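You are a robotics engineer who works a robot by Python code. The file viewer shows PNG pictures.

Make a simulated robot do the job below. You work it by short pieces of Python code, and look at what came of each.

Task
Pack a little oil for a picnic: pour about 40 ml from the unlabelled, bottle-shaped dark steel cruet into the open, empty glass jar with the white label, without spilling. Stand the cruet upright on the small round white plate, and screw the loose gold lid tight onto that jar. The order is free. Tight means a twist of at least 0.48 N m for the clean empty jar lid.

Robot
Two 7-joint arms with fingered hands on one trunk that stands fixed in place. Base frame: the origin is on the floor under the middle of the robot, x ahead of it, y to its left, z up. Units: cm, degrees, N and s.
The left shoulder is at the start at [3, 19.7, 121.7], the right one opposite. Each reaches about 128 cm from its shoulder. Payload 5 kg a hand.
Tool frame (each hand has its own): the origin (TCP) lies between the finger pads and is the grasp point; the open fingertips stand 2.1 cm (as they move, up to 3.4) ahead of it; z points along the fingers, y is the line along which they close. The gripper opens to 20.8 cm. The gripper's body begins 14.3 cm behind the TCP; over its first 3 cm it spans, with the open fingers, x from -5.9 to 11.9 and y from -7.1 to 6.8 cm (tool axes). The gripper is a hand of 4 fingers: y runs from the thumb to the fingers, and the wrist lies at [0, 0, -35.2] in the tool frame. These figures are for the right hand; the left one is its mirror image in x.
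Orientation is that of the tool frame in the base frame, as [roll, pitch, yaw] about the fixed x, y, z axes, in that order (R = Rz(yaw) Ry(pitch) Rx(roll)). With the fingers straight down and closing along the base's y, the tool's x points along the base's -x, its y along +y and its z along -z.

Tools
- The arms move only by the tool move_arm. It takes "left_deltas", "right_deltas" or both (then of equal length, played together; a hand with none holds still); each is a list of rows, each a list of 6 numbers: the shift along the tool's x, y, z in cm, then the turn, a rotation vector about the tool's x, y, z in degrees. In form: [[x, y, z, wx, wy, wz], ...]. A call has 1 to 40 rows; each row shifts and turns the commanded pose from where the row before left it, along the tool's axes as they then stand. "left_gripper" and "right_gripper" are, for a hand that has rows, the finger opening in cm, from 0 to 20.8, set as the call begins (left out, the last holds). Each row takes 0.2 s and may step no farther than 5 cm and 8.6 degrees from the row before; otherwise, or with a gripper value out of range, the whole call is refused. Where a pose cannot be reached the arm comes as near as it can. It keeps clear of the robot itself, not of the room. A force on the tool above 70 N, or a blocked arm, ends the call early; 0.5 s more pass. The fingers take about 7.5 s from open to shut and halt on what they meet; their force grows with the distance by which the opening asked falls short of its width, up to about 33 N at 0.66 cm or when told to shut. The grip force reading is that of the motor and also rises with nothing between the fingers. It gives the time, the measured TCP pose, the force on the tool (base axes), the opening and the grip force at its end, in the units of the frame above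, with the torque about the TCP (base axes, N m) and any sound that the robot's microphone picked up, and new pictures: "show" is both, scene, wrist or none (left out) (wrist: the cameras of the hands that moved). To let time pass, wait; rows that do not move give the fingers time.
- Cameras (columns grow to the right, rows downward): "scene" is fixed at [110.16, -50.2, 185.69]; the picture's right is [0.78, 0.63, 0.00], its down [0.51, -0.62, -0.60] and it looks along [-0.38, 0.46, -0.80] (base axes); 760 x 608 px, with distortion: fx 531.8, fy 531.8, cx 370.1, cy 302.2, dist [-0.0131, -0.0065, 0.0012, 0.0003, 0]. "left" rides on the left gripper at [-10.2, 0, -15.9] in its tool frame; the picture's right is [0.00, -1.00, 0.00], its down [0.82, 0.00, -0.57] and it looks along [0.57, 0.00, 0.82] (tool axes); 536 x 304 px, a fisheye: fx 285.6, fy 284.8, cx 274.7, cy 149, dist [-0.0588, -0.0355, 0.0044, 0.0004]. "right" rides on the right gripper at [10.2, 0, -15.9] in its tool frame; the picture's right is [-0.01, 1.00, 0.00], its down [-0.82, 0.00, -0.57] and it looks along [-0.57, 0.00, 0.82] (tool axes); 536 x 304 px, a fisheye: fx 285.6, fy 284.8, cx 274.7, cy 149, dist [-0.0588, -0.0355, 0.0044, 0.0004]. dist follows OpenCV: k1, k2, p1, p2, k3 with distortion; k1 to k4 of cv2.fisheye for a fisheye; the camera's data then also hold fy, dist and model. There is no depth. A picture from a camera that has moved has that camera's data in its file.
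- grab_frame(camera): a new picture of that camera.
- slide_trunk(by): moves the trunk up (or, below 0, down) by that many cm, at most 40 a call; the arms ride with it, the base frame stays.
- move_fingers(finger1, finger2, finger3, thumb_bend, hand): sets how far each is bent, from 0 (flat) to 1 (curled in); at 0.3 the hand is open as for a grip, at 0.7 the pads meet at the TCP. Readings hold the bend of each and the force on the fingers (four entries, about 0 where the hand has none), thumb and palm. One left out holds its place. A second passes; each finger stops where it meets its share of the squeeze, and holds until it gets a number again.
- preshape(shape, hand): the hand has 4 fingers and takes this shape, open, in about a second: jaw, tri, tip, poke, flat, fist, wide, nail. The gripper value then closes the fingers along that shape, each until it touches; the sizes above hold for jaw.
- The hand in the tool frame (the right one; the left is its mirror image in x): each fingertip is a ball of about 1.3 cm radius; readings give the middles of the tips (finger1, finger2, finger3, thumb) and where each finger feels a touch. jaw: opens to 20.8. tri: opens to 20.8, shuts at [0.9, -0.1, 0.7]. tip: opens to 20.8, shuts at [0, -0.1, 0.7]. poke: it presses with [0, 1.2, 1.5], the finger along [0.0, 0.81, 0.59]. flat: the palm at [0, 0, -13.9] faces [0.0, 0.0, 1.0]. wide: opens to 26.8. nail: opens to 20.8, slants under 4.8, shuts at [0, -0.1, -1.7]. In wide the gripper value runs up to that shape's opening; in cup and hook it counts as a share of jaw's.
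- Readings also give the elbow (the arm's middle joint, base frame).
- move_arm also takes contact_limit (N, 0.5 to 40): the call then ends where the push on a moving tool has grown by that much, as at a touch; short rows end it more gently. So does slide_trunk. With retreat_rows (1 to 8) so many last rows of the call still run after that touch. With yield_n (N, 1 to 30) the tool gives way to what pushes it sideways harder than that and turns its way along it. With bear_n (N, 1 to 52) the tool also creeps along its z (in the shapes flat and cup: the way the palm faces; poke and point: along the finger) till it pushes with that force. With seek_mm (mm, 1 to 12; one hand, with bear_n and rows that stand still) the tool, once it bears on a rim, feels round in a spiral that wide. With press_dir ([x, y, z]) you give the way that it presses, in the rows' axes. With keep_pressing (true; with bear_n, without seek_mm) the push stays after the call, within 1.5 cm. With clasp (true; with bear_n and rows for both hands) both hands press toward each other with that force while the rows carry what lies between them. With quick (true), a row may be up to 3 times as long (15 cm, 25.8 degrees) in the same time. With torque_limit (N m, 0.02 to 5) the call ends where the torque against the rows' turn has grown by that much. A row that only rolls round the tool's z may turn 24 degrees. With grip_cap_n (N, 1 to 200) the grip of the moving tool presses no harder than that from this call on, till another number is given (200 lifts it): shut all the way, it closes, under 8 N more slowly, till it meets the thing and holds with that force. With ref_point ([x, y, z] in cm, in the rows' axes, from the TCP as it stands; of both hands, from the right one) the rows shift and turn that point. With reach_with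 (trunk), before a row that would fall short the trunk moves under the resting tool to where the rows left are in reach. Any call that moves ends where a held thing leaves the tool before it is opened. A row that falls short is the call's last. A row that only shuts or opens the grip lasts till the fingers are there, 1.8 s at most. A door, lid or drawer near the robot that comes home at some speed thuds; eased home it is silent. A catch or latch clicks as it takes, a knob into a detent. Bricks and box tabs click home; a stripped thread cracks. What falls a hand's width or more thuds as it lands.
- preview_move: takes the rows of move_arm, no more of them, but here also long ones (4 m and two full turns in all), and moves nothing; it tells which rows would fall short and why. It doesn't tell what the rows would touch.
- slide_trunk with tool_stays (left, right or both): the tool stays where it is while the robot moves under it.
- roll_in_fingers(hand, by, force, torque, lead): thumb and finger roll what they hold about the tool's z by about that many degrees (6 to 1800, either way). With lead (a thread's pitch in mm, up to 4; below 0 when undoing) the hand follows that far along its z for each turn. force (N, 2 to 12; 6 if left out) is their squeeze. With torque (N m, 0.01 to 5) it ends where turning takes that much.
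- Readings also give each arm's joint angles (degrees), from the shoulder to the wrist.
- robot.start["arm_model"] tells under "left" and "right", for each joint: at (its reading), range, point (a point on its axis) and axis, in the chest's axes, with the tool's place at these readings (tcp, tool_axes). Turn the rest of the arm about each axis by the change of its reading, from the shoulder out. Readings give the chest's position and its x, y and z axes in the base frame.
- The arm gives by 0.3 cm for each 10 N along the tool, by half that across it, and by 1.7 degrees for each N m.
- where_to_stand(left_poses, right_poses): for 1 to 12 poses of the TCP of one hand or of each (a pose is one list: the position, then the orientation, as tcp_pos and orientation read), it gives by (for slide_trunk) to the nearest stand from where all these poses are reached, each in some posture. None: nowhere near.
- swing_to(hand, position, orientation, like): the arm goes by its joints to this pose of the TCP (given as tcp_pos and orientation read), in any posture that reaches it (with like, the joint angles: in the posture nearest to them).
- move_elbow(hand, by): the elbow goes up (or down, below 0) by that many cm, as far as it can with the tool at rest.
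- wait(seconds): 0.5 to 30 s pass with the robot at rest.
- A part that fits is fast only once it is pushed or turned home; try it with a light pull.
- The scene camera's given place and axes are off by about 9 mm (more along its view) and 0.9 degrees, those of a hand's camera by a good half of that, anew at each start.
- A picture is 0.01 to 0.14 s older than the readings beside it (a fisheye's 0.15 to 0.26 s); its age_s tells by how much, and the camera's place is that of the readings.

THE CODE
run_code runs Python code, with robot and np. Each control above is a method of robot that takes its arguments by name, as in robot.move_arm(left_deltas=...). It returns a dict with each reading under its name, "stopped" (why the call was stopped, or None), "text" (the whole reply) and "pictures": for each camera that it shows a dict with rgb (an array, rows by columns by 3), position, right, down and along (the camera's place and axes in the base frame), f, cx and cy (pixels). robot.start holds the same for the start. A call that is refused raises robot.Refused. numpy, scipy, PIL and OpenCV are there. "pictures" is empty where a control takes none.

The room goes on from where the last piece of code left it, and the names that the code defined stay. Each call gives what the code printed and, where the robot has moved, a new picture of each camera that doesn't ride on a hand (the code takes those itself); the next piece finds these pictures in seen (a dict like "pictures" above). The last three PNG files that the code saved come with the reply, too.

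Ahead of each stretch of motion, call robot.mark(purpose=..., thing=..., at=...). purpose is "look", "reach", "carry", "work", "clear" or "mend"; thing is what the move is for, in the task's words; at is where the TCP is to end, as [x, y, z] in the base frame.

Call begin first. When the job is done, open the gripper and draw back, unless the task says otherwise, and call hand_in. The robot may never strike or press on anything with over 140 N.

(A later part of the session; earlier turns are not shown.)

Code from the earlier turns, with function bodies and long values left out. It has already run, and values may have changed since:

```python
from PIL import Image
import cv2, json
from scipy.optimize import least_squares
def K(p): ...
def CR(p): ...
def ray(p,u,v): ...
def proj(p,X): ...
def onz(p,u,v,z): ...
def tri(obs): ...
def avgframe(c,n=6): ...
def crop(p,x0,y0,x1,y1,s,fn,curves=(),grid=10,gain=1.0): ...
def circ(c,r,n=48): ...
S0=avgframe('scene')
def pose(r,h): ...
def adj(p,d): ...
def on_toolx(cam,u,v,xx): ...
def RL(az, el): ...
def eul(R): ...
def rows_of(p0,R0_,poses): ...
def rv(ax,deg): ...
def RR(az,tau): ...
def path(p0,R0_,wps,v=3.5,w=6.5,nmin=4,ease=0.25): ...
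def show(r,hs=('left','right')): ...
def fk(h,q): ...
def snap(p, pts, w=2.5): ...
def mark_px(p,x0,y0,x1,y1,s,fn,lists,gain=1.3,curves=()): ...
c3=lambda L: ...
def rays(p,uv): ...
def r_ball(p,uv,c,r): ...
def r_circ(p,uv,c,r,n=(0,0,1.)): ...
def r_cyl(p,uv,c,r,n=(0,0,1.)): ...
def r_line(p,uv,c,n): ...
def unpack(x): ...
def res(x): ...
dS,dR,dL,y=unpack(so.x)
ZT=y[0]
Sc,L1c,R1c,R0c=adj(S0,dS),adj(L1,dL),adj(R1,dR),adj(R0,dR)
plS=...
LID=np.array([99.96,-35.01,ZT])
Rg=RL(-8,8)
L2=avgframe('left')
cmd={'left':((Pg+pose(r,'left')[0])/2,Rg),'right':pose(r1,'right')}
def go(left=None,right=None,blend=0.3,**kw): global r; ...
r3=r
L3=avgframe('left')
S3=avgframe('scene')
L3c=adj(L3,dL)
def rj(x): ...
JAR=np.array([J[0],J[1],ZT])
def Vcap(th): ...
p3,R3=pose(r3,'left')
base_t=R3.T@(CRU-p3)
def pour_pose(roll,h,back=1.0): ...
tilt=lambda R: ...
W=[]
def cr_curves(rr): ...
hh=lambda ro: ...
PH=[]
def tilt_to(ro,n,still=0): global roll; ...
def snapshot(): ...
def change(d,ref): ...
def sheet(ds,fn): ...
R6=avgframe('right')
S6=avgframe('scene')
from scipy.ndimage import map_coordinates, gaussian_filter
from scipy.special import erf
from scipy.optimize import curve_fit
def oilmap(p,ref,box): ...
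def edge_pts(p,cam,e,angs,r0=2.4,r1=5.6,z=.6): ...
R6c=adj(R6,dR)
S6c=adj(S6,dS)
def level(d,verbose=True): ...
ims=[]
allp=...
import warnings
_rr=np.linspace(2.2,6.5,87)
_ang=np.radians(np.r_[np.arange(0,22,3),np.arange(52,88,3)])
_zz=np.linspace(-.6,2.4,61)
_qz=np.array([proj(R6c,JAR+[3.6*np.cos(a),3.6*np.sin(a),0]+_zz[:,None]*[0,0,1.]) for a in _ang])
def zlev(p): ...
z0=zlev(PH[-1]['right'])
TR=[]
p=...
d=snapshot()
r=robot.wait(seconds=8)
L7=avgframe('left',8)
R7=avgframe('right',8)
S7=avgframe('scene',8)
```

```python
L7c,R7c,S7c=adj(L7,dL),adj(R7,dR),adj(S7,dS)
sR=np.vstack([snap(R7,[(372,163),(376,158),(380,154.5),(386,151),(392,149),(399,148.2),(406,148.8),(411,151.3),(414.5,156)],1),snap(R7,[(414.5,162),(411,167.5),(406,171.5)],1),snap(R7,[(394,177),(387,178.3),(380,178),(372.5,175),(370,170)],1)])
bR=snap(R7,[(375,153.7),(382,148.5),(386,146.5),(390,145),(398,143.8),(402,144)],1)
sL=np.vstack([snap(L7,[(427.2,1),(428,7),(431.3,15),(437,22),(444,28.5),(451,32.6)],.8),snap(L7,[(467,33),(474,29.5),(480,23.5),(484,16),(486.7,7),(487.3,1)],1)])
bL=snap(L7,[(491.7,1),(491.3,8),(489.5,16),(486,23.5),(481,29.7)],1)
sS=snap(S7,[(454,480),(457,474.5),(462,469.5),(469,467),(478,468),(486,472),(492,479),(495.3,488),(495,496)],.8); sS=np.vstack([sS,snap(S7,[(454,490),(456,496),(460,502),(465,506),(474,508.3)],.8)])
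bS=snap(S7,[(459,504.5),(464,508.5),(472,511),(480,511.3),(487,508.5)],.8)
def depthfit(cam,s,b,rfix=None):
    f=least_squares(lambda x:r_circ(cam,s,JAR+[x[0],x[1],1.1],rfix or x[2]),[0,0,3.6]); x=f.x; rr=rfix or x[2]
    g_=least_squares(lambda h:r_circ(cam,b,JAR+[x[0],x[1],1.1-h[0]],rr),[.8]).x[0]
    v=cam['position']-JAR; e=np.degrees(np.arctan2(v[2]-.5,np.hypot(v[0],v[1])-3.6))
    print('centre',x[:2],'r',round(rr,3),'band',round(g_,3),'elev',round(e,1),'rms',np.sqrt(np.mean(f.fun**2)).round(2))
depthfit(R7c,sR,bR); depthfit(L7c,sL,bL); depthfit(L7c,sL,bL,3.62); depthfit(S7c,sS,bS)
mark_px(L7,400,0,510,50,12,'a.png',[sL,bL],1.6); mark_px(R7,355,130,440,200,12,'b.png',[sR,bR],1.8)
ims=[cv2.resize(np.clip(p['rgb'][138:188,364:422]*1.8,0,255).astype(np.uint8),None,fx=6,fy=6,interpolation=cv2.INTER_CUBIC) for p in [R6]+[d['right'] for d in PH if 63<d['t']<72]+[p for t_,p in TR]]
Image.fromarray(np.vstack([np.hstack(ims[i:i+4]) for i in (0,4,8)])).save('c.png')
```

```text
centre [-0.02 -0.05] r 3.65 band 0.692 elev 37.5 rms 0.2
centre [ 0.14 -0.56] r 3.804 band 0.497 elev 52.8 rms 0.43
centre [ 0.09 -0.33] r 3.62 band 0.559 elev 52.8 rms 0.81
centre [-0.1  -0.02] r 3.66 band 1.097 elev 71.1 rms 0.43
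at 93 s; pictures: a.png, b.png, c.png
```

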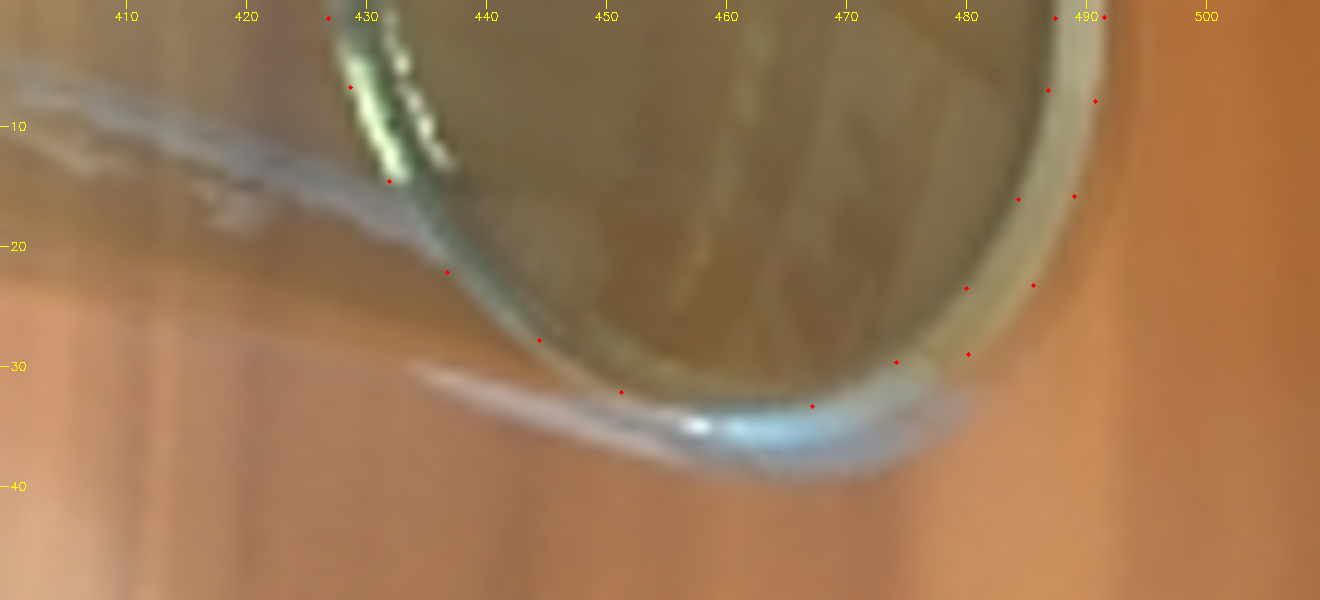

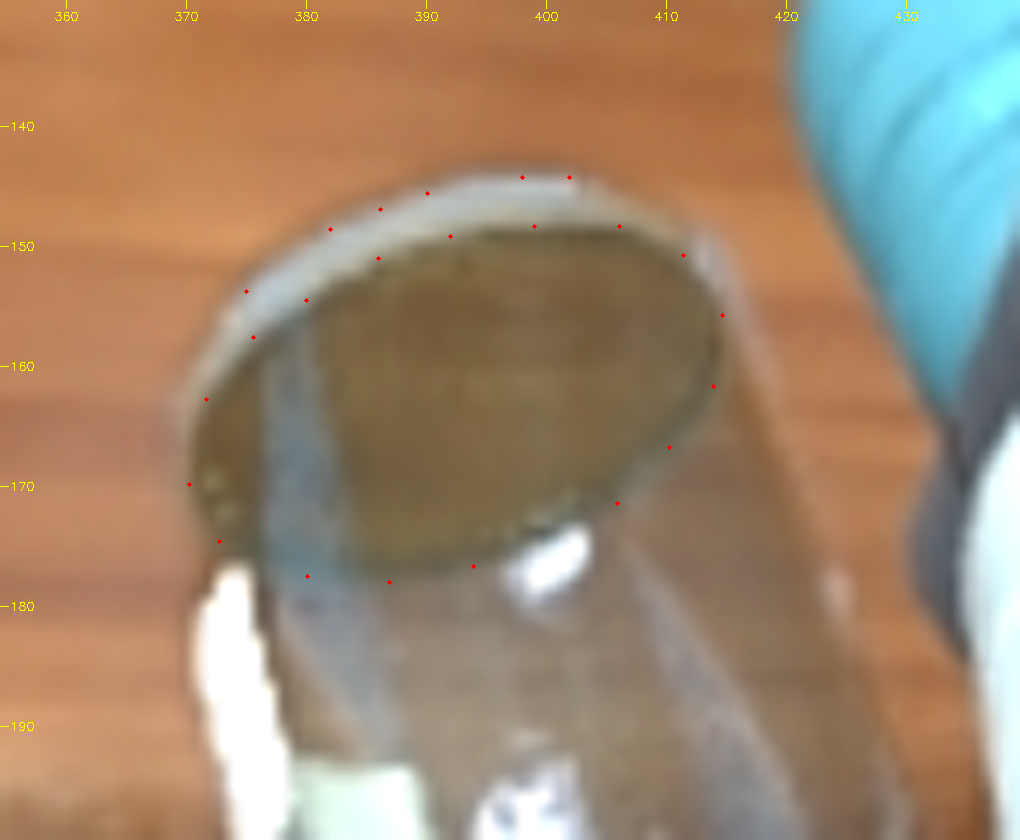

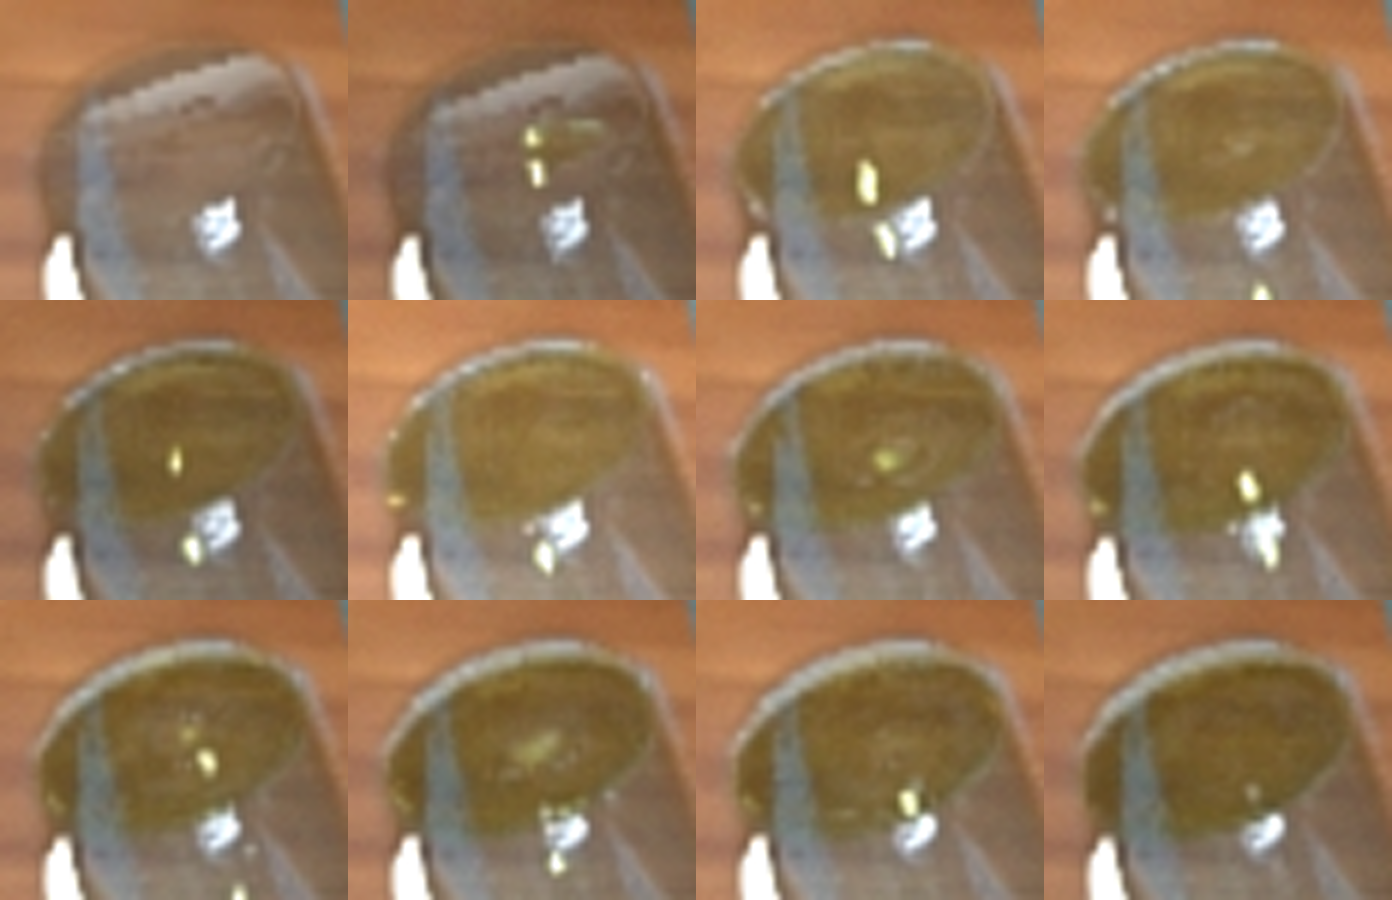

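```python
zf=np.mean([zlev(PH[-2]['right']),zlev(PH[-1]['right'])]); print('zf',zf,zlev(PH[-2]['right'])); zf=float(np.clip(zf,1.08,1.14))
A=[pour_pose(a,1.8) for a in (89.5,91.5,93.2,94.4,95.1,95.4)]; go(left=A,blend=.1); roll=95.4; print(r['clock'],tilt(pose(r,'left')[1]))
for i in range(9):
    r=robot.wait(seconds=.6); p=robot.grab_frame(camera='right')['pictures']['right']; TR.append((r['clock'],p)); z=zlev(p)
    print(r['clock'],r['left_mean force'][2],round(z,3),round(tilt(pose(r,'left')[1]),2))
    if z>zf+.18: break
A=[pour_pose(a,hh(a)) for a in (93,88,83,79,78)]; go(left=A,blend=.1); roll=78
d=snapshot(); print(zlev(d['right'])); _=level(d)
r=robot.wait(seconds=8); W.append(r); print(r['clock'],r['left_mean force'],r['right_mean force'])
r8=r; L8=avgframe('left',8); R8=avgframe('right',8); S8=avgframe('scene',8)
crop(L8,400,0,510,75,12,'a.png',grid=10,gain=1.6)
crop(R8,355,130,440,200,12,'b.png',grid=10,gain=1.8)
crop(S8,420,410,560,540,8,'c.png',grid=10,gain=1.4)
```

```text
zf 1.0785134616999839 1.0859227603241335
left err [ 0.04 -0.16 -0.07] [ 0.05 -0.04 -0.05]
94.2 94.33502097233101
94.8 -2.73 0.978 94.25
95.6 -3.31 1.027 94.25
96.4 -2.95 1.046 94.25
97.2 -3.09 1.113 94.25
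98.0 -2.94 1.119 94.25
99.0 -2.91 1.174 94.25
99.7 -2.71 1.184 94.25
100.5 -2.82 1.207 94.25
101.3 -2.83 1.21 94.25
left err [-0.05  0.17  0.14] [ 0.07 -0.08 -0.18]
1.1740103175544336
t 102.8 z,r,side [1.085, 3.603, -0.069] far 4.307 tint 0.42 scene [-0.4, 0.229, 3.419] 0.103
111.0 [0.04, 0.04, -2.74] [-0.01, -0.06, 0.04]
at 111 s; pictures: scene, a.png, b.png, c.png
```

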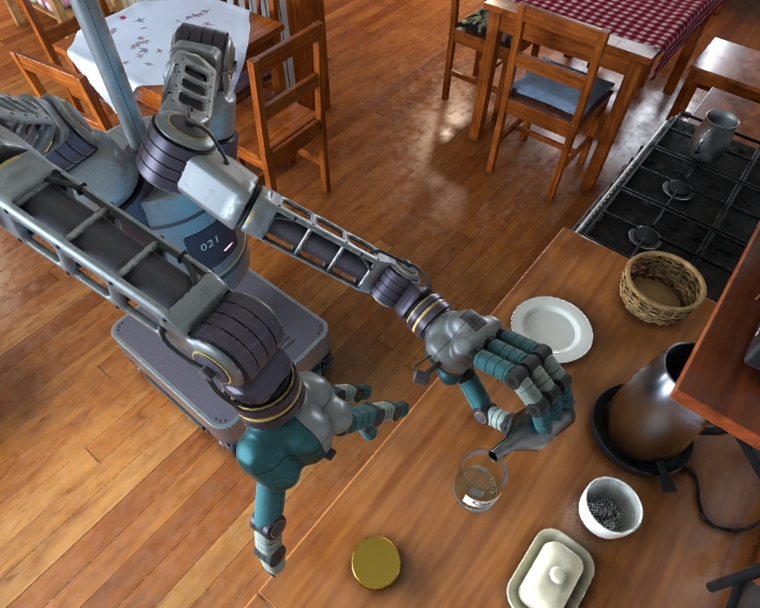

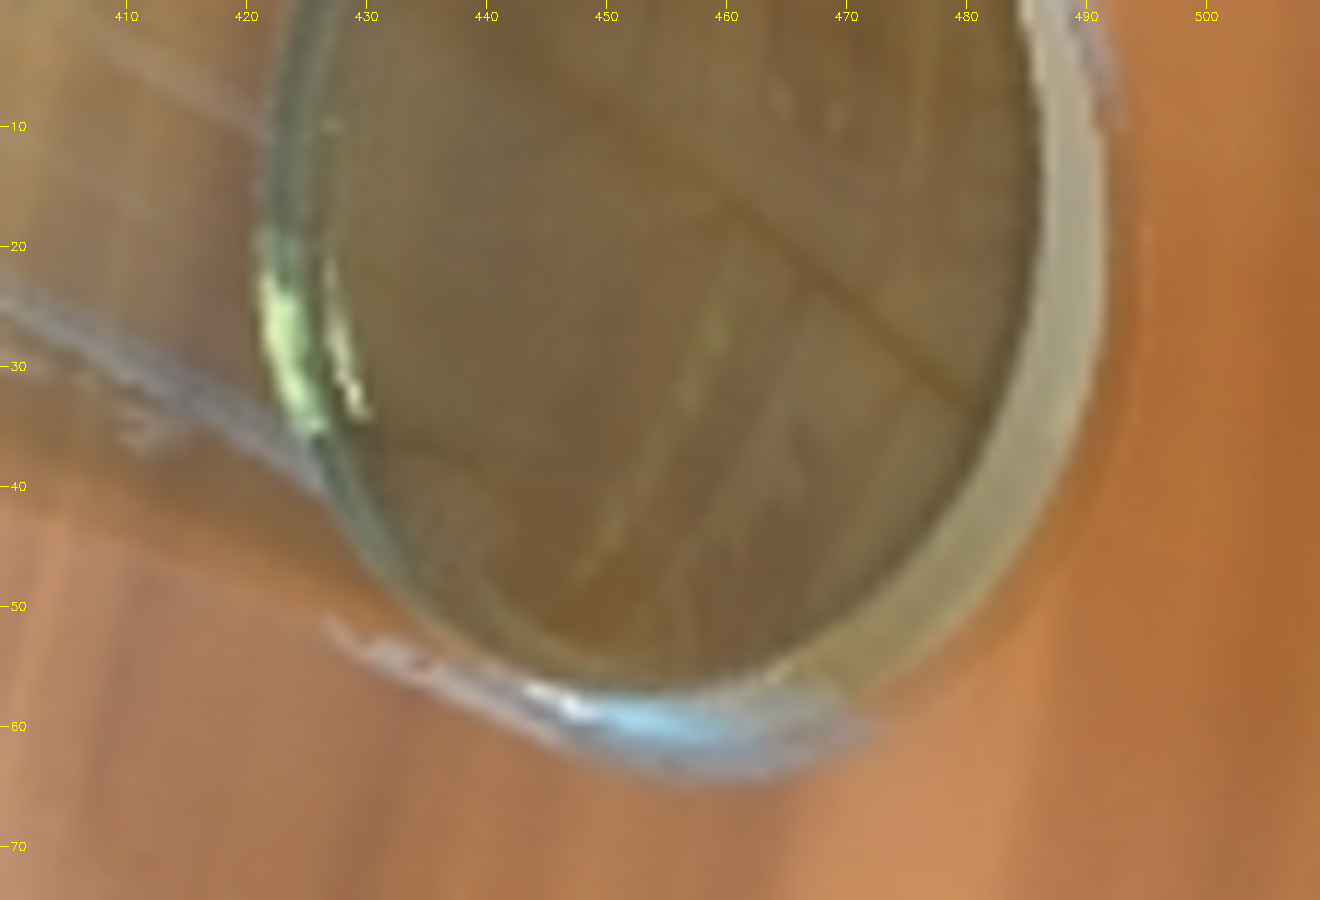

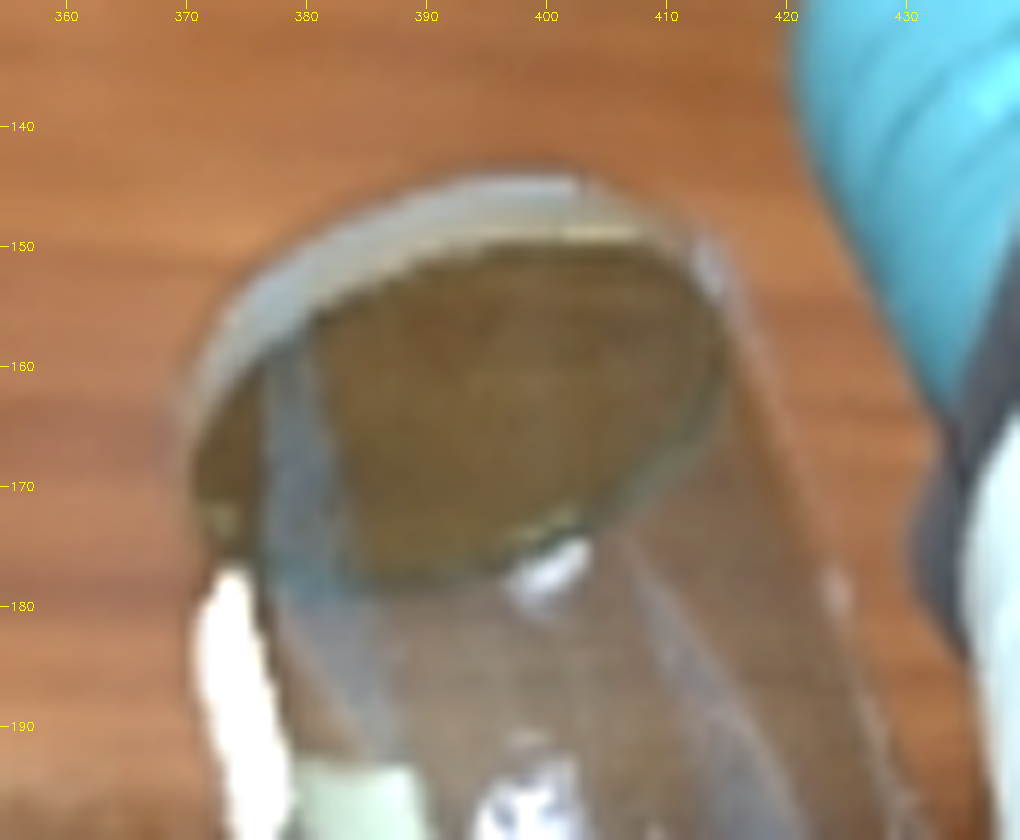

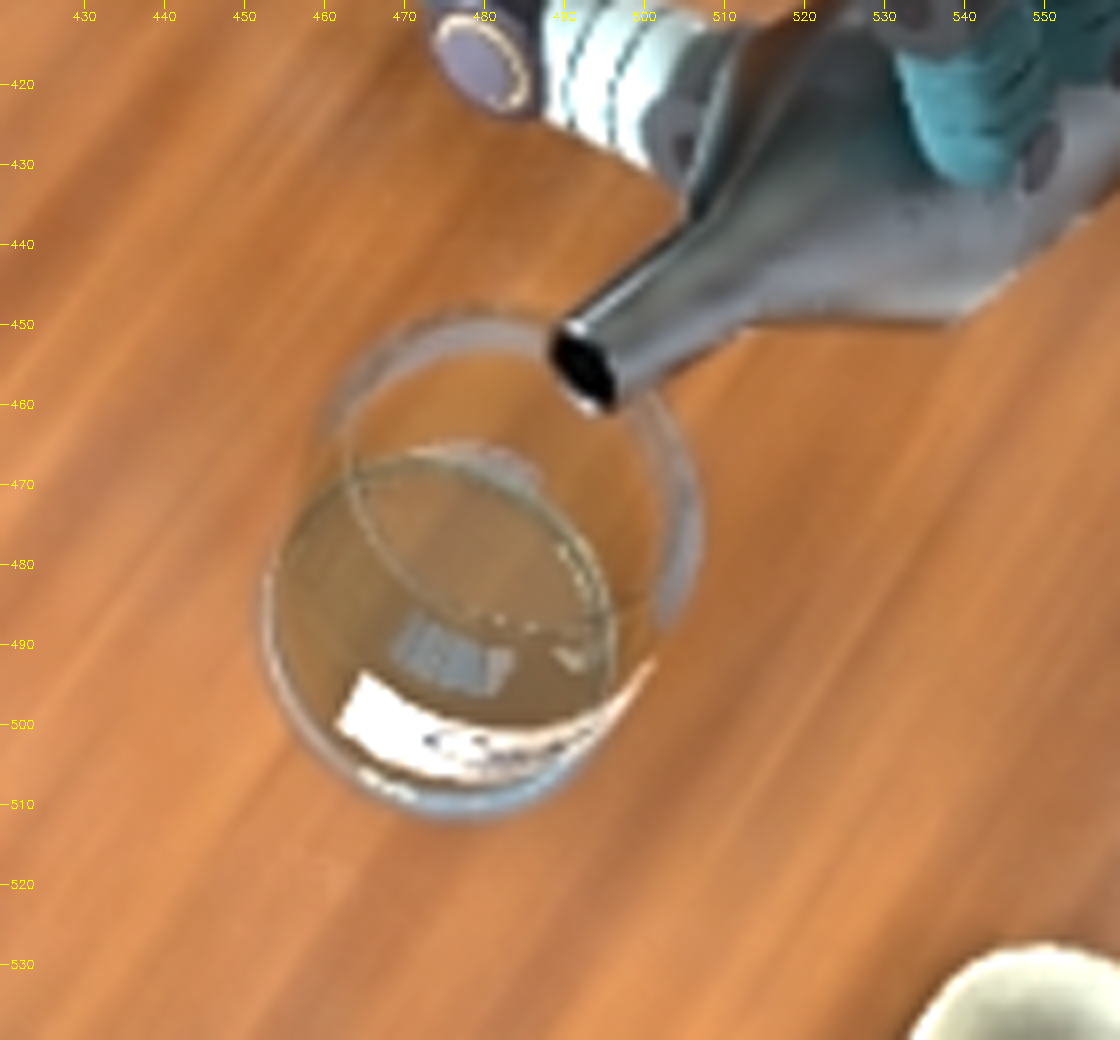

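```python
im=S0['rgb'][288:370,503:600].astype(float).mean(-1); q=dict(S0); g2=np.clip((S0['rgb'].astype(float)-120)*2.6,0,255).astype(np.uint8); q['rgb']=g2
crop(q,503,288,600,370,13,'a.png')
q=dict(L3); q['rgb']=np.clip((L3['rgb'].astype(float)-60)*3.5,0,255).astype(np.uint8)
crop(q,0,150,110,304,7,'b.png')
q=dict(L2); q['rgb']=np.clip((L2['rgb'].astype(float)-60)*3.5,0,255).astype(np.uint8)
p_,R_=pose(r3,'left'); S3c=adj(S3,dS)
def otx(cam,u,v,xx):
    o=R_.T@(cam['position']-p_); d=R_.T@ray(cam,u,v); return o+d*(xx-o[0])/d[0]
for n,(u,v,xx) in dict(dip=(167,81,-4.9),pip=(101,123,-5.1),thip=(366,134,-1.6),thmp=(433,183,-1.8)).items(): print(n,otx(L3c,u,v,xx))
for n,(u,v,xx) in dict(dip=(550.5,366,-4.9),pip=(533.5,342,-5.1),mcp=(490,328,-5.1),thip=(498.5,412,-1.6),thmp=(469,401.5,-1.8)).items(): print(n,otx(S3c,u,v,xx))
```

```text
dip [-4.9   6.55 -1.34]
pip [-5.1   8.33 -6.67]
thip [-1.6  -5.72 -2.16]
thmp [-1.8  -8.27 -7.21]
dip [-4.9   6.76 -1.78]
pip [-5.1   8.05 -6.9 ]
mcp [ -5.1    3.85 -14.14]
thip [-1.6  -5.7  -2.51]
thmp [-1.8  -8.44 -7.29]
at 111 s; pictures: a.png, b.png
```

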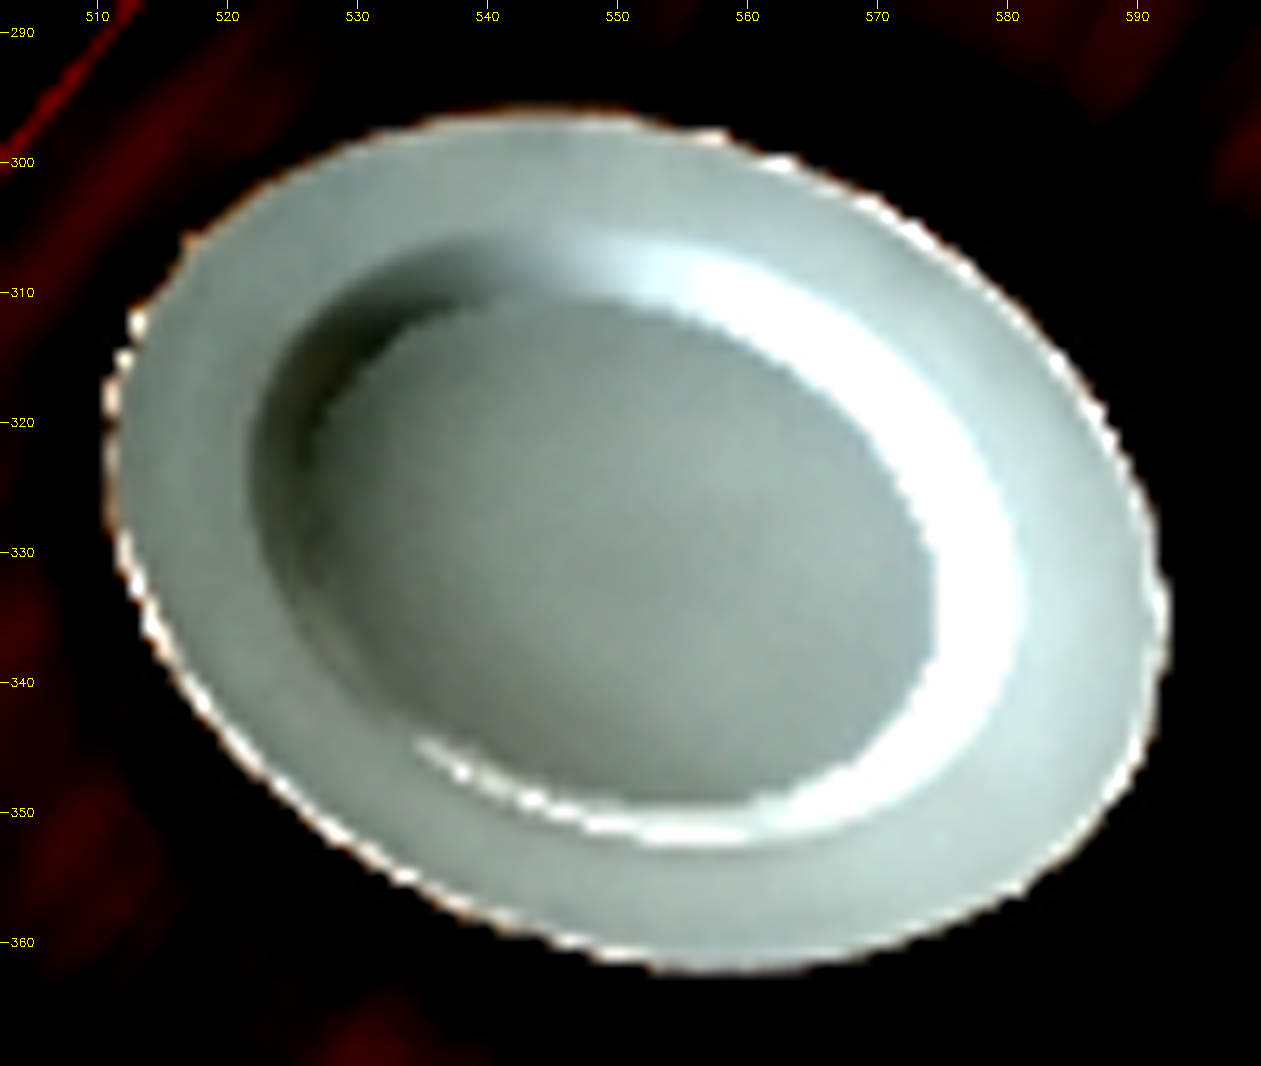

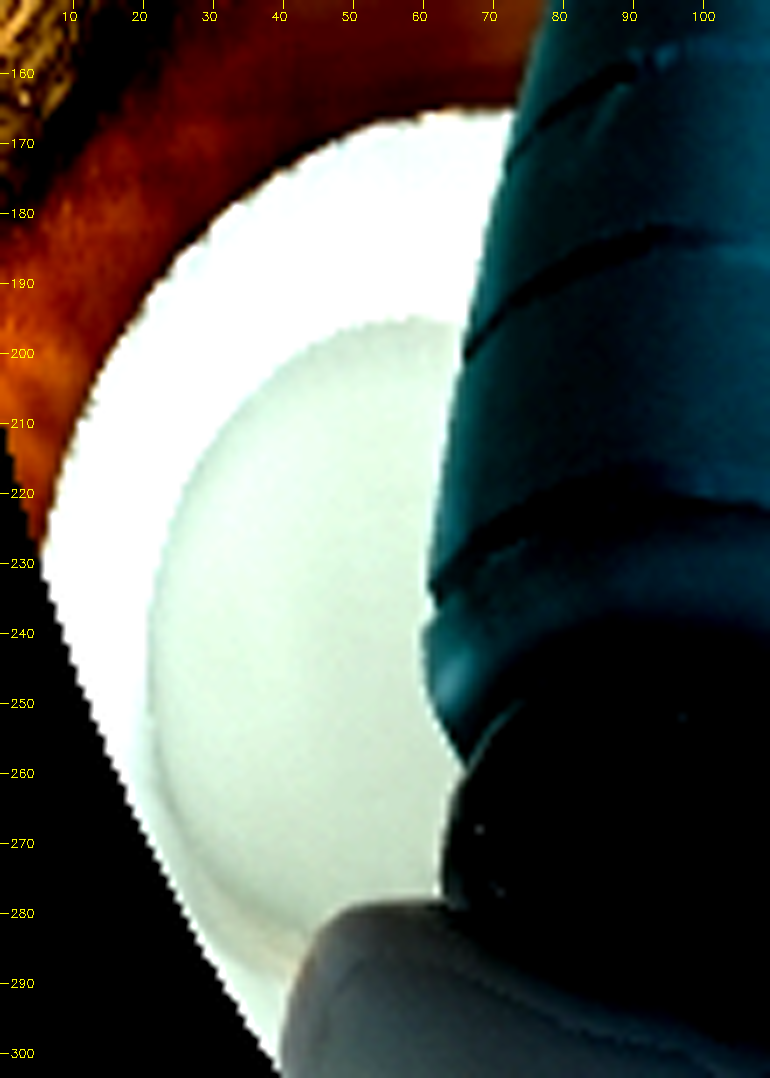

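```python
flS=[(526.3,322),(529,316.5),(535,311.7),(545,310),(553,311.3),(562,315),(570,322),(574.3,331),(573.5,340),(568,346.5),(558,349.3),(548,348.8),(539,346)]
wlS=[(521.5,324),(524,314.5),(531,308),(540,305),(552,305.5),(565,309.3),(576,318.5),(581,331),(579,343),(570,350.7),(558,353),(546,351.3),(536,346.7),(526,338)]
flL=[(60,195),(48,197),(38,203),(29,212.5),(23.5,224),(20.8,240),(21.3,256),(25,268),(33,279)]
plL=[(70,165),(55,166),(42,172),(30,181),(19,194),(11,209),(6,226)]
def rp(x):
    px,py,h0,r0,h1,r1_,h2,r2_=x
    return np.r_[r_circ(Sc,flS,(px,py,ZT+h0),r0),r_circ(Sc,wlS,(px,py,ZT+h1),r1_),r_circ(Sc,plS,(px,py,ZT+h2),r2_),r_circ(L3c,flL,(px,py,ZT+h0),r0)/2,r_circ(L3c,plL,(px,py,ZT+h2),r2_)/2]
sp=least_squares(rp,[100.5,24,.5,5,1,6,1.5,8.5]); print(sp.x,np.abs(sp.fun).max())
for n,c,rad in(('tip',(3.65,4.05,.8),1.25),('dip',(3.7,6.6,-1.5),1.35),('mid',(3.7,7.2,-3.5),1.35),('pip',(3.7,8.2,-6.8),1.5)):
    v=R3@(np.array(c)-base_t); print(n,'radial',np.hypot(*v[:2]).round(1),'underside over base',(v[2]-rad).round(2))
```

```text
[100.44  24.17   0.52   5.17   1.09   6.27   1.28   8.6 ] 0.7565826890183798
tip radial 4.0 underside over base 0.29
dip radial 7.1 underside over base 0.46
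mid radial 8.5 underside over base 0.74
pip radial 11.3 underside over base 1.05
at 111 s; pictures: none, as the robot has not moved
```

```python
PLATE=np.array([100.44,24.17,ZT+.52])
Rp=rv([0,0,1],-7)@Rg
away=-(Rp@np.array([0,6.6,-2.8])); away[2]=0; away/=np.linalg.norm(away)
Rp=rv(np.cross([0,0,1],away),1.3)@Rp
Pp=PLATE+0.8*away-Rp@base_t
robot.mark(purpose='carry',thing='cruet',at=Pp.round(1).tolist())
p60,R60=pour_pose(60,4.4,1.3)
A=path(*cmd['left'],[(p60,R60),((106,5,102.5),Rg@rv([0,0,1],25)),(Pp+[.6,-4,3.4],Rp),(Pp+[0,0,.9],Rp)],v=2.6,w=6)
print(len(A)); go(left=A); show(r,['left'])
L9=avgframe('left',3); S9=avgframe('scene',3); r9=r
cvp=[circ(PLATE,5.17),circ(PLATE+[0,0,.76],8.6)]
crop(adj(L9,dL),0,0,536,304,3,'a.png',grid=20,curves=cvp)
```

```text
23
left err [-0.11  0.08  0.09] [0.08 0.2  0.02]
t 116.0 stopped None
left {'tcp_pos': [99.87, 23.47, 98.79], 'orientation': [172.0, 81.2, 157.1], 'ft_force': [-0.3, 0.1, -2.7], 'ft_torque': [0.0, 0.05, -0.04], 'finger_gap': 5.91, 'grasp_force': 33.1, 'shape': 'jaw', 'bend': [0.59, 0.59, 0.59, 0.58], 'finger forces': [10.5, 10.5, 10.5, 0.1, 31.7, 0.1], 'fingertips': [[-3.67, 4.03, 0.78], [0.01, 4.05, 0.79], [3.63, 4.05, 0.8], [0.05, -4.46, 0.5]], 'touch': [[-3.68, 3.04, 0.64], [0.0, 3.06, 0.68], [3.73, 3.06, 0.73], [-0.07, -3.26, 0.67]], 'joint angles': [-16.9, 66.0, -46.7, 99.1, -23.2, -69.4, 117.4], 'elbow': [47.11, 15.93, 141.38]}
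{"left joints allow a turn about the tool's z of": [350.0, -250.0], 'trunk travel left (down, up)': [-7.4, 41.6], 'chest position': [0.68, -0.16, 121.97], 'stops so far': 1}
at 116 s; pictures: scene, a.png
```

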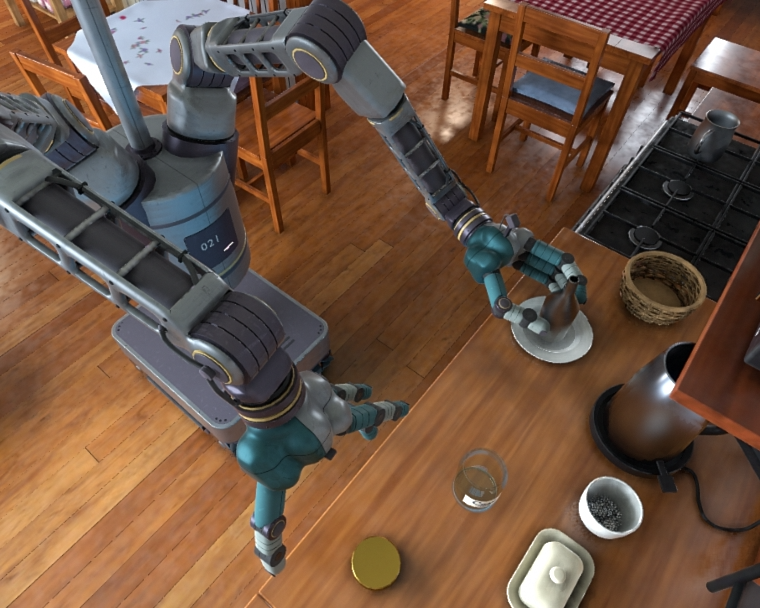

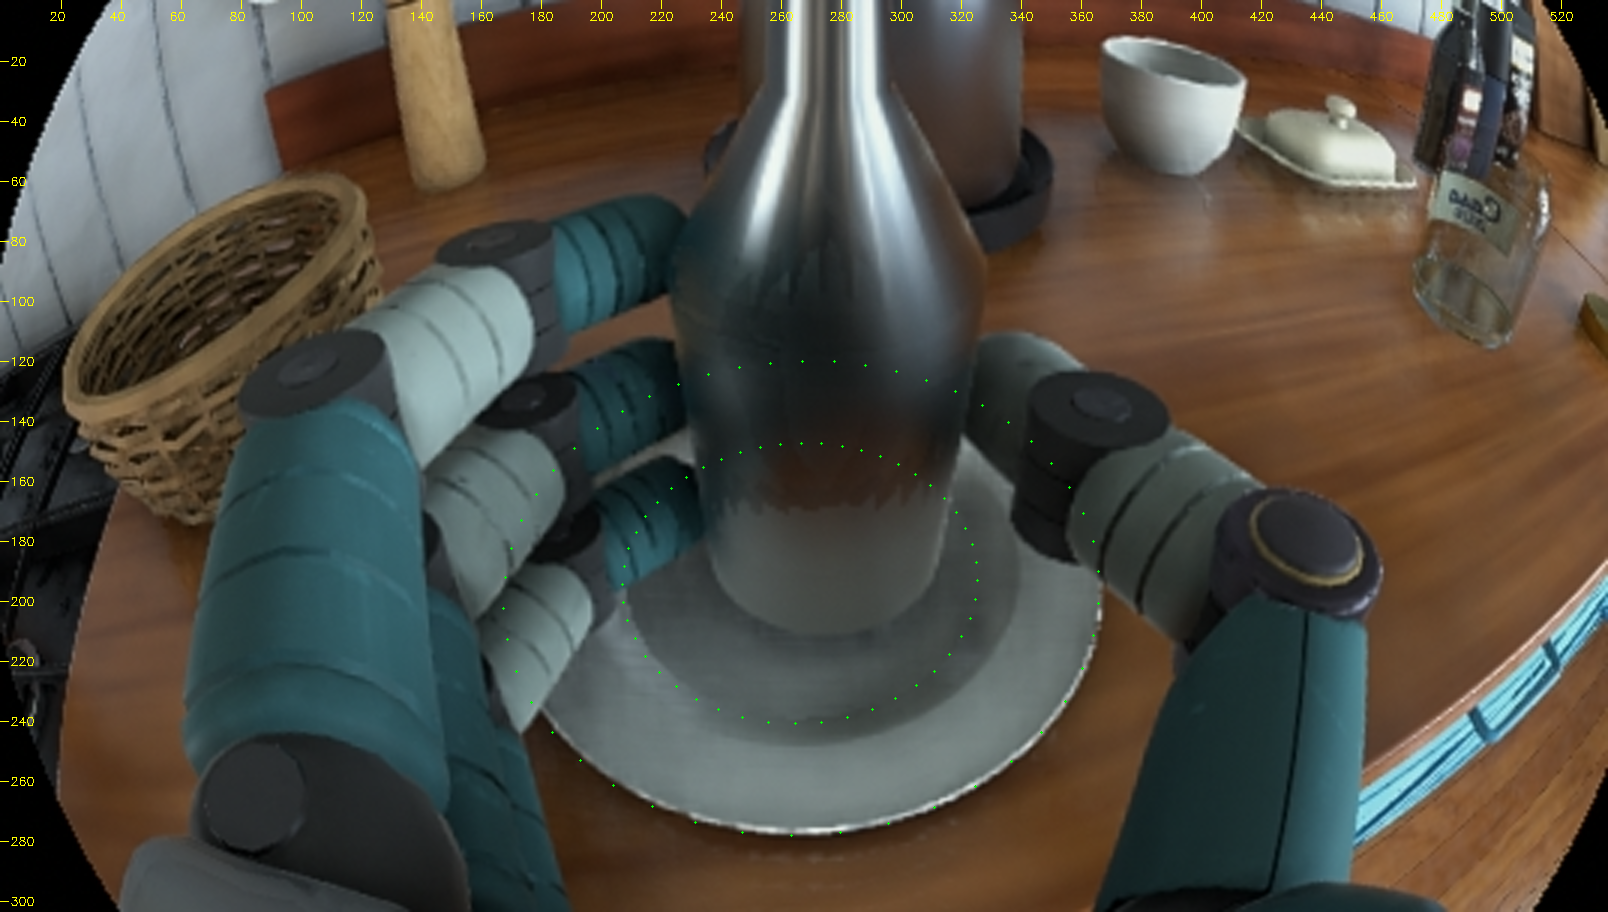

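```python
p0,R0_=cmd['left']
go(left=[(p0-[0,0,.15*i],R0_) for i in range(1,11)],contact_limit=2.5); show(r,['left']); print(Pp)
```

```text
t 118.2 stopped stopped in row 9 (left hand): the force on the tool changed by as much as was asked; the commanded pose now lies on the row's line, as far along as the tool got
left {'tcp_pos': [100.08, 23.53, 97.92], 'orientation': [172.5, 81.3, 157.7], 'ft_force': [0.4, 0.8, -0.5], 'ft_torque': [0.07, 0.0, 0.03], 'finger_gap': 5.91, 'grasp_force': 32.9, 'shape': 'jaw', 'bend': [0.59, 0.59, 0.59, 0.58], 'finger forces': [10.6, 10.6, 11.5, 0.1, 31.3, 0.1], 'fingertips': [[-3.67, 4.03, 0.78], [0.01, 4.05, 0.79], [3.63, 4.05, 0.8], [0.05, -4.46, 0.5]], 'touch': [[-3.71, 3.1, 0.65], [0.01, 3.14, 0.73], [3.66, 3.16, 0.69], [0.07, -3.31, 0.67]], 'joint angles': [-16.0, 66.8, -45.9, 98.3, -22.8, -69.7, 116.9], 'elbow': [47.32, 16.15, 140.42]}
{"left joints allow a turn about the tool's z of": [340.0, -250.0], 'trunk travel left (down, up)': [-7.4, 41.6], 'chest position': [0.65, -0.16, 121.97], 'stops so far': 1, 'stopped in row 9 (left hand)': "the force on the tool changed by as much as was asked; the commanded pose now lies on the row's line, as far along as the tool got"}
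[99.98 23.39 97.8 ]
at 118 s; pictures: scene
```

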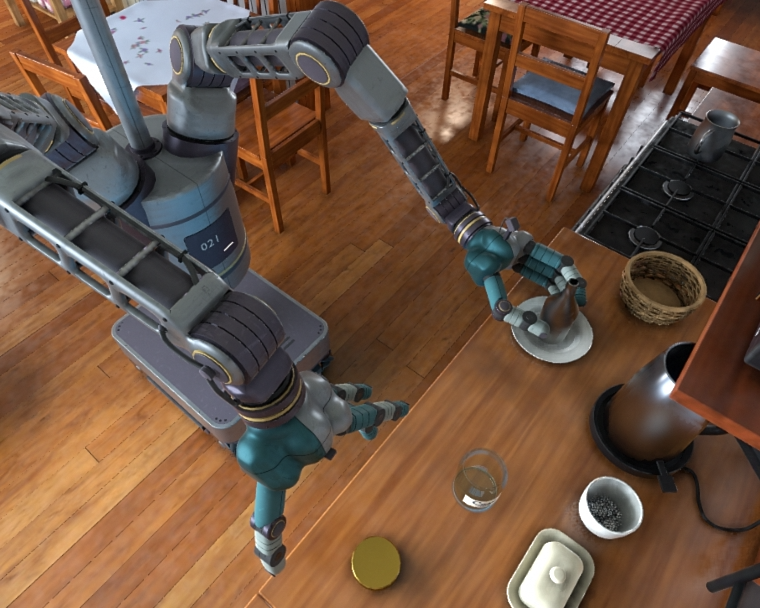

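```python
p0,R0_=cmd['left']; Pb=p0-7.5*R0_[:,2]+[0,0,1.2]
robot.mark(purpose='clear',thing='cruet',at=Pb.round(1).tolist())
go(left=[cmd['left']],left_gripper=7.4,blend=0); show(r,['left'])
La=avgframe('left',2); crop(adj(La,dL),0,0,536,304,2,'a.png',grid=20,curves=cvp)
# capsule model of a hand, for clearances
def hand_caps(p,R,b,side):
    sx=1 if side=='right' else -1; C=[]
    B=[.01,.3,.47,.59,.7]
    F=np.array([[(4,-14.5),(10.3,-8.9),(14,-4.8),(16.2,-1.75)],[(4,-14.5),(9.7,-8),(11.8,-2.9),(11.6,.9)],[(4,-14.5),(9.2,-7.6),(9,-2.2),(7.2,.9)],[(4,-14.5),(8.2,-6.8),(6.6,-1.6),(4.05,.8)],[(4,-14.5),(7,-6.2),(4.3,-1.3),(1.3,.8)]])
    T=np.array([[(-5,-14),(-9.1,-7.9),(-11.3,-2.7),(-11.9,.55)]]*2+[[(-5,-14),(-9,-7.7),(-8,-2.5),(-7.5,.55)],[(-5,-14),(-8.35,-7.25),(-5.7,-2.3),(-4.46,.5)],[(-5,-14),(-7,-6.7),(-3.5,-2),(-1.5,.55)]])
    ip=lambda A,x:np.array([[np.interp(x,B,A[:,j,k]) for k in(0,1)] for j in range(4)])
    for i,x in enumerate((3.7,0,-3.7,0)):
        q=ip(T if i==3 else F,b[i]); q=np.c_[np.full(4,x*sx),q]
        for j in range(3): C.append((f'f{i+1}l{j}',q[j],q[j+1],[1.6,1.45,1.3][j]+(.25 if i==3 else 0)))
    C.append(('cam',np.array([9.6*sx,0,-16]),np.array([10.2*sx,0,-16]),2.0)); C.append(('stalk',np.array([5*sx,0,-16]),np.array([10*sx,0,-16]),.8))
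    for yy in(-2.8,2.8): C.append(('palm',np.array([-1.8,yy,-18]),np.array([1.8,yy,-18]),4.6))
    C.append(('wrist',np.array([0,0,-22.]),np.array([0,0,-36.]),5.5))
    return [(n,p+R@a,p+R@b_,rad) for n,a,b_,rad in C]
def clear(A,B):
    s=np.linspace(0,1,7)[:,None]
    PA=np.array([a+(b-a)*s for n,a,b,_ in A]); PB=np.array([a+(b-a)*s for n,a,b,_ in B])
    D=np.linalg.norm(PA[:,None,:,None]-PB[None,:,None,:],axis=-1).min((2,3))-np.array([x[3] for x in A])[:,None]-np.array([x[3] for x in B])[None]
    i,j=np.unravel_index(D.argmin(),D.shape); return round(float(D.min()),1),A[i][0],B[j][0]
JW=np.array([92.8,-18,ZT])
for azl in(-20,-35):
    Rj=RL(azl,8); Lh=hand_caps(JW+[0,0,5.35]-.6*Rj[:,2],Rj,[.3,.56,.56,.56],'left'); print('left az',azl)
    print(' place',[(az,clear(Lh,hand_caps(JW+[0,0,11.3]-.7*RR(az,12)[:,2],RR(az,12),[.01,.56,.01,.56],'right'))) for az in(-30,-9,10,25)])
    for b in(.5,.56): print(' roll',min((clear(Lh,hand_caps(JW+[0,0,11.4],RR(az,0),[b]*4,'right')),az) for az in range(0,360,10)))
    Lh=hand_caps(JAR+[0,0,5.35]-.6*Rj[:,2],Rj,[.3,.45,.45,.45],'left')
    print(' at first grasp',clear(Lh,hand_caps(*cmd['right'],[.01,.3,.01,.3],'right')),clear(Lh,hand_caps(LID+[0,0,2.3],RR(-9,12),[.01,.5,.01,.5],'right')))
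```

```text
left err [-0.17 -0.21 -0.07] [-0.   0.  -0.1]
t 119.4 stopped None
left {'tcp_pos': [99.91, 23.32, 97.85], 'orientation': [172.5, 81.3, 157.6], 'ft_force': [0.3, -1.6, 1.3], 'mean force': [0.08, -0.33, 0.77], 'ft_torque': [0.08, 0.02, 0.0], 'finger_gap': 7.44, 'grasp_force': 0.0, 'shape': 'jaw', 'bend': [0.56, 0.56, 0.55, 0.56], 'finger forces': [0.1, 0.0, 2.4, 0.0, 0.1, 0.0], 'fingertips': [[-3.73, 5.02, 0.92], [0.0, 4.97, 0.91], [3.73, 5.1, 0.93], [0.04, -5.17, 0.55]], 'touch': [None, None, [4.95, 7.73, -2.52], None], 'joint angles': [-16.1, 66.7, -45.9, 98.5, -22.7, -69.8, 116.8], 'elbow': [47.22, 16.18, 140.8]}
{"left joints allow a turn about the tool's z of": [340.0, -250.0], 'trunk travel left (down, up)': [-7.4, 41.6], 'chest position': [0.63, -0.19, 121.97], 'stops so far': 1}
left az -20
 place [(-30, (2.9, 'f4l2', 'f4l2')), (-9, (2.8, 'f1l1', 'f1l2')), (10, (2.0, 'f1l0', 'f1l2')), (25, (1.1, 'f1l0', 'f1l2'))]
 roll ((1.6, 'f1l0', 'f1l1'), 0)
 roll ((1.9, 'f4l1', 'f1l2'), 100)
 at first grasp (3.3, 'palm', 'f1l2') (-2.5, 'f4l1', 'f1l1')
left az -35
 place [(-30, (3.0, 'f1l1', 'f1l2')), (-9, (2.1, 'f1l0', 'f1l2')), (10, (1.1, 'f1l0', 'f1l2')), (25, (-1.7, 'palm', 'f1l2'))]
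 roll ((1.6, 'f1l0', 'f1l1'), 340)
 roll ((1.9, 'f4l1', 'f1l2'), 80)
 at first grasp (6.5, 'f4l0', 'f2l2') (-2.4, 'f4l1', 'f1l2')
at 119 s; pictures: scene, a.png
```

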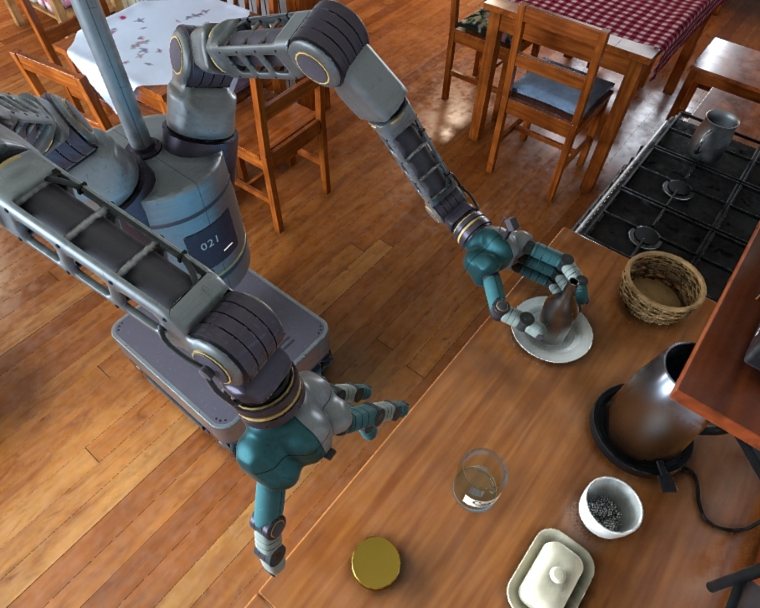

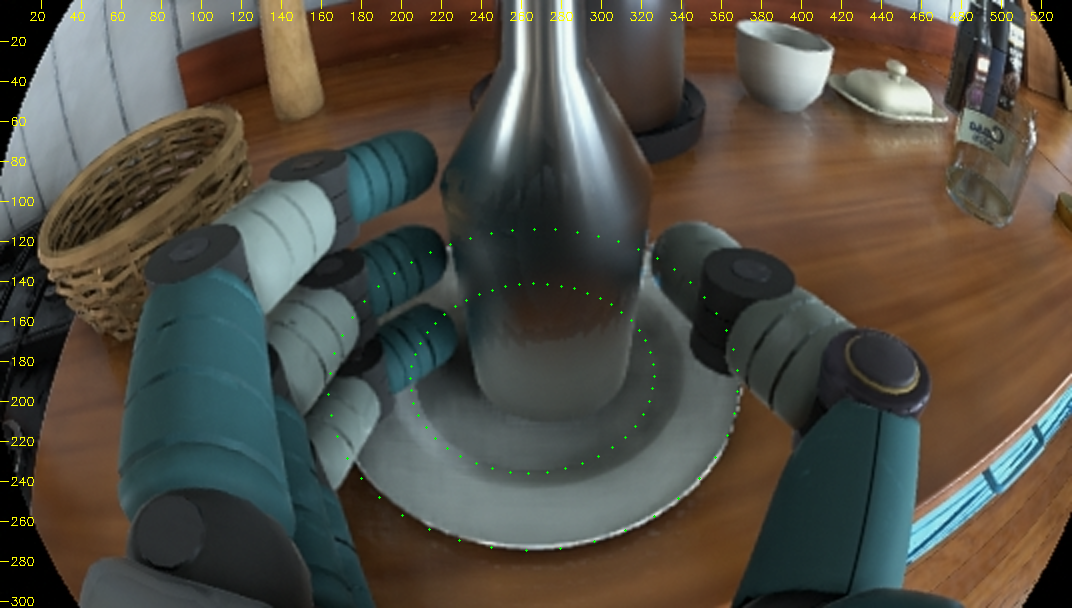

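```python
p0,R0_=cmd['left']=((cmd['left'][0]+pose(r,'left')[0])/2,cmd['left'][1])
Rj=RL(-28,8); Rl_=RR(15,14); Pl=LID+[0,0,1.55]-0.72*Rl_[:,2]
A=[(p0+[0,0,.4],R0_),(p0+[0,0,1.0],R0_)]+path(p0+[0,0,1.0],R0_,[((92.8,25.1,100.2),RL(-15,8)),((89.6,20,100.3),RL(-16,8)),((89.8,10,100),RL(-22,8)),((91.5,2,99.5),Rj)],v=2.3)
B=path(*cmd['right'],[(Pl+[-1.5,0,5],Rl_),(Pl+[0,0,2.2],Rl_)],nmin=len(A))
obs=[('cruet',PLATE+.8*away+[0,0,2],PLATE+.8*away+[0,0,9],3.3),('jar',JAR+[0,0,2],JAR+[0,0,10],3.95)]
print(len(A),len(B),[clear(hand_caps(*a,[max(.47,.56-.011*i)]*4,'left'),obs)[0] for i,a in enumerate(A)])
print(min(clear(hand_caps(*b,[.01,.4,.01,.4],'right'),obs+hand_caps(*a,[.47]*4,'left')) for a,b in zip(A+A[-1:],B+[(Pl,Rl_)])))
pv=robot.preview_move(left_deltas=rows_of(*cmd['left'],A+A[-1:]),right_deltas=rows_of(*cmd['right'],B+[(Pl,Rl_)])); print(pv['text'])
```

```text
21 21 [0.2, 0.5, 0.8, 1.2, 1.7, 2.8, 4.1, 5.0, 4.9, 4.3, 3.5, 3.1, 3.3, 4.2, 5.5, 6.3, 7.2, 8.1, 8.8, 9.2, 9.4]
(3.0, 'f3l2', 'jar')
every row is in reach
left fingertips at the last pose, as now bent (base frame): [[95.1, 5.7, 102.9], [94.6, 5.9, 99.3], [94.1, 6.3, 95.6], [89.5, -3.0, 99.3]]
right fingertips at the last pose, as now bent (base frame): [[91.6, -20.3, 95.3], [96.9, -23.8, 93.4], [98.5, -18.4, 97.0], [103.0, -46.5, 93.7]]
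at 119 s; pictures: scene
```

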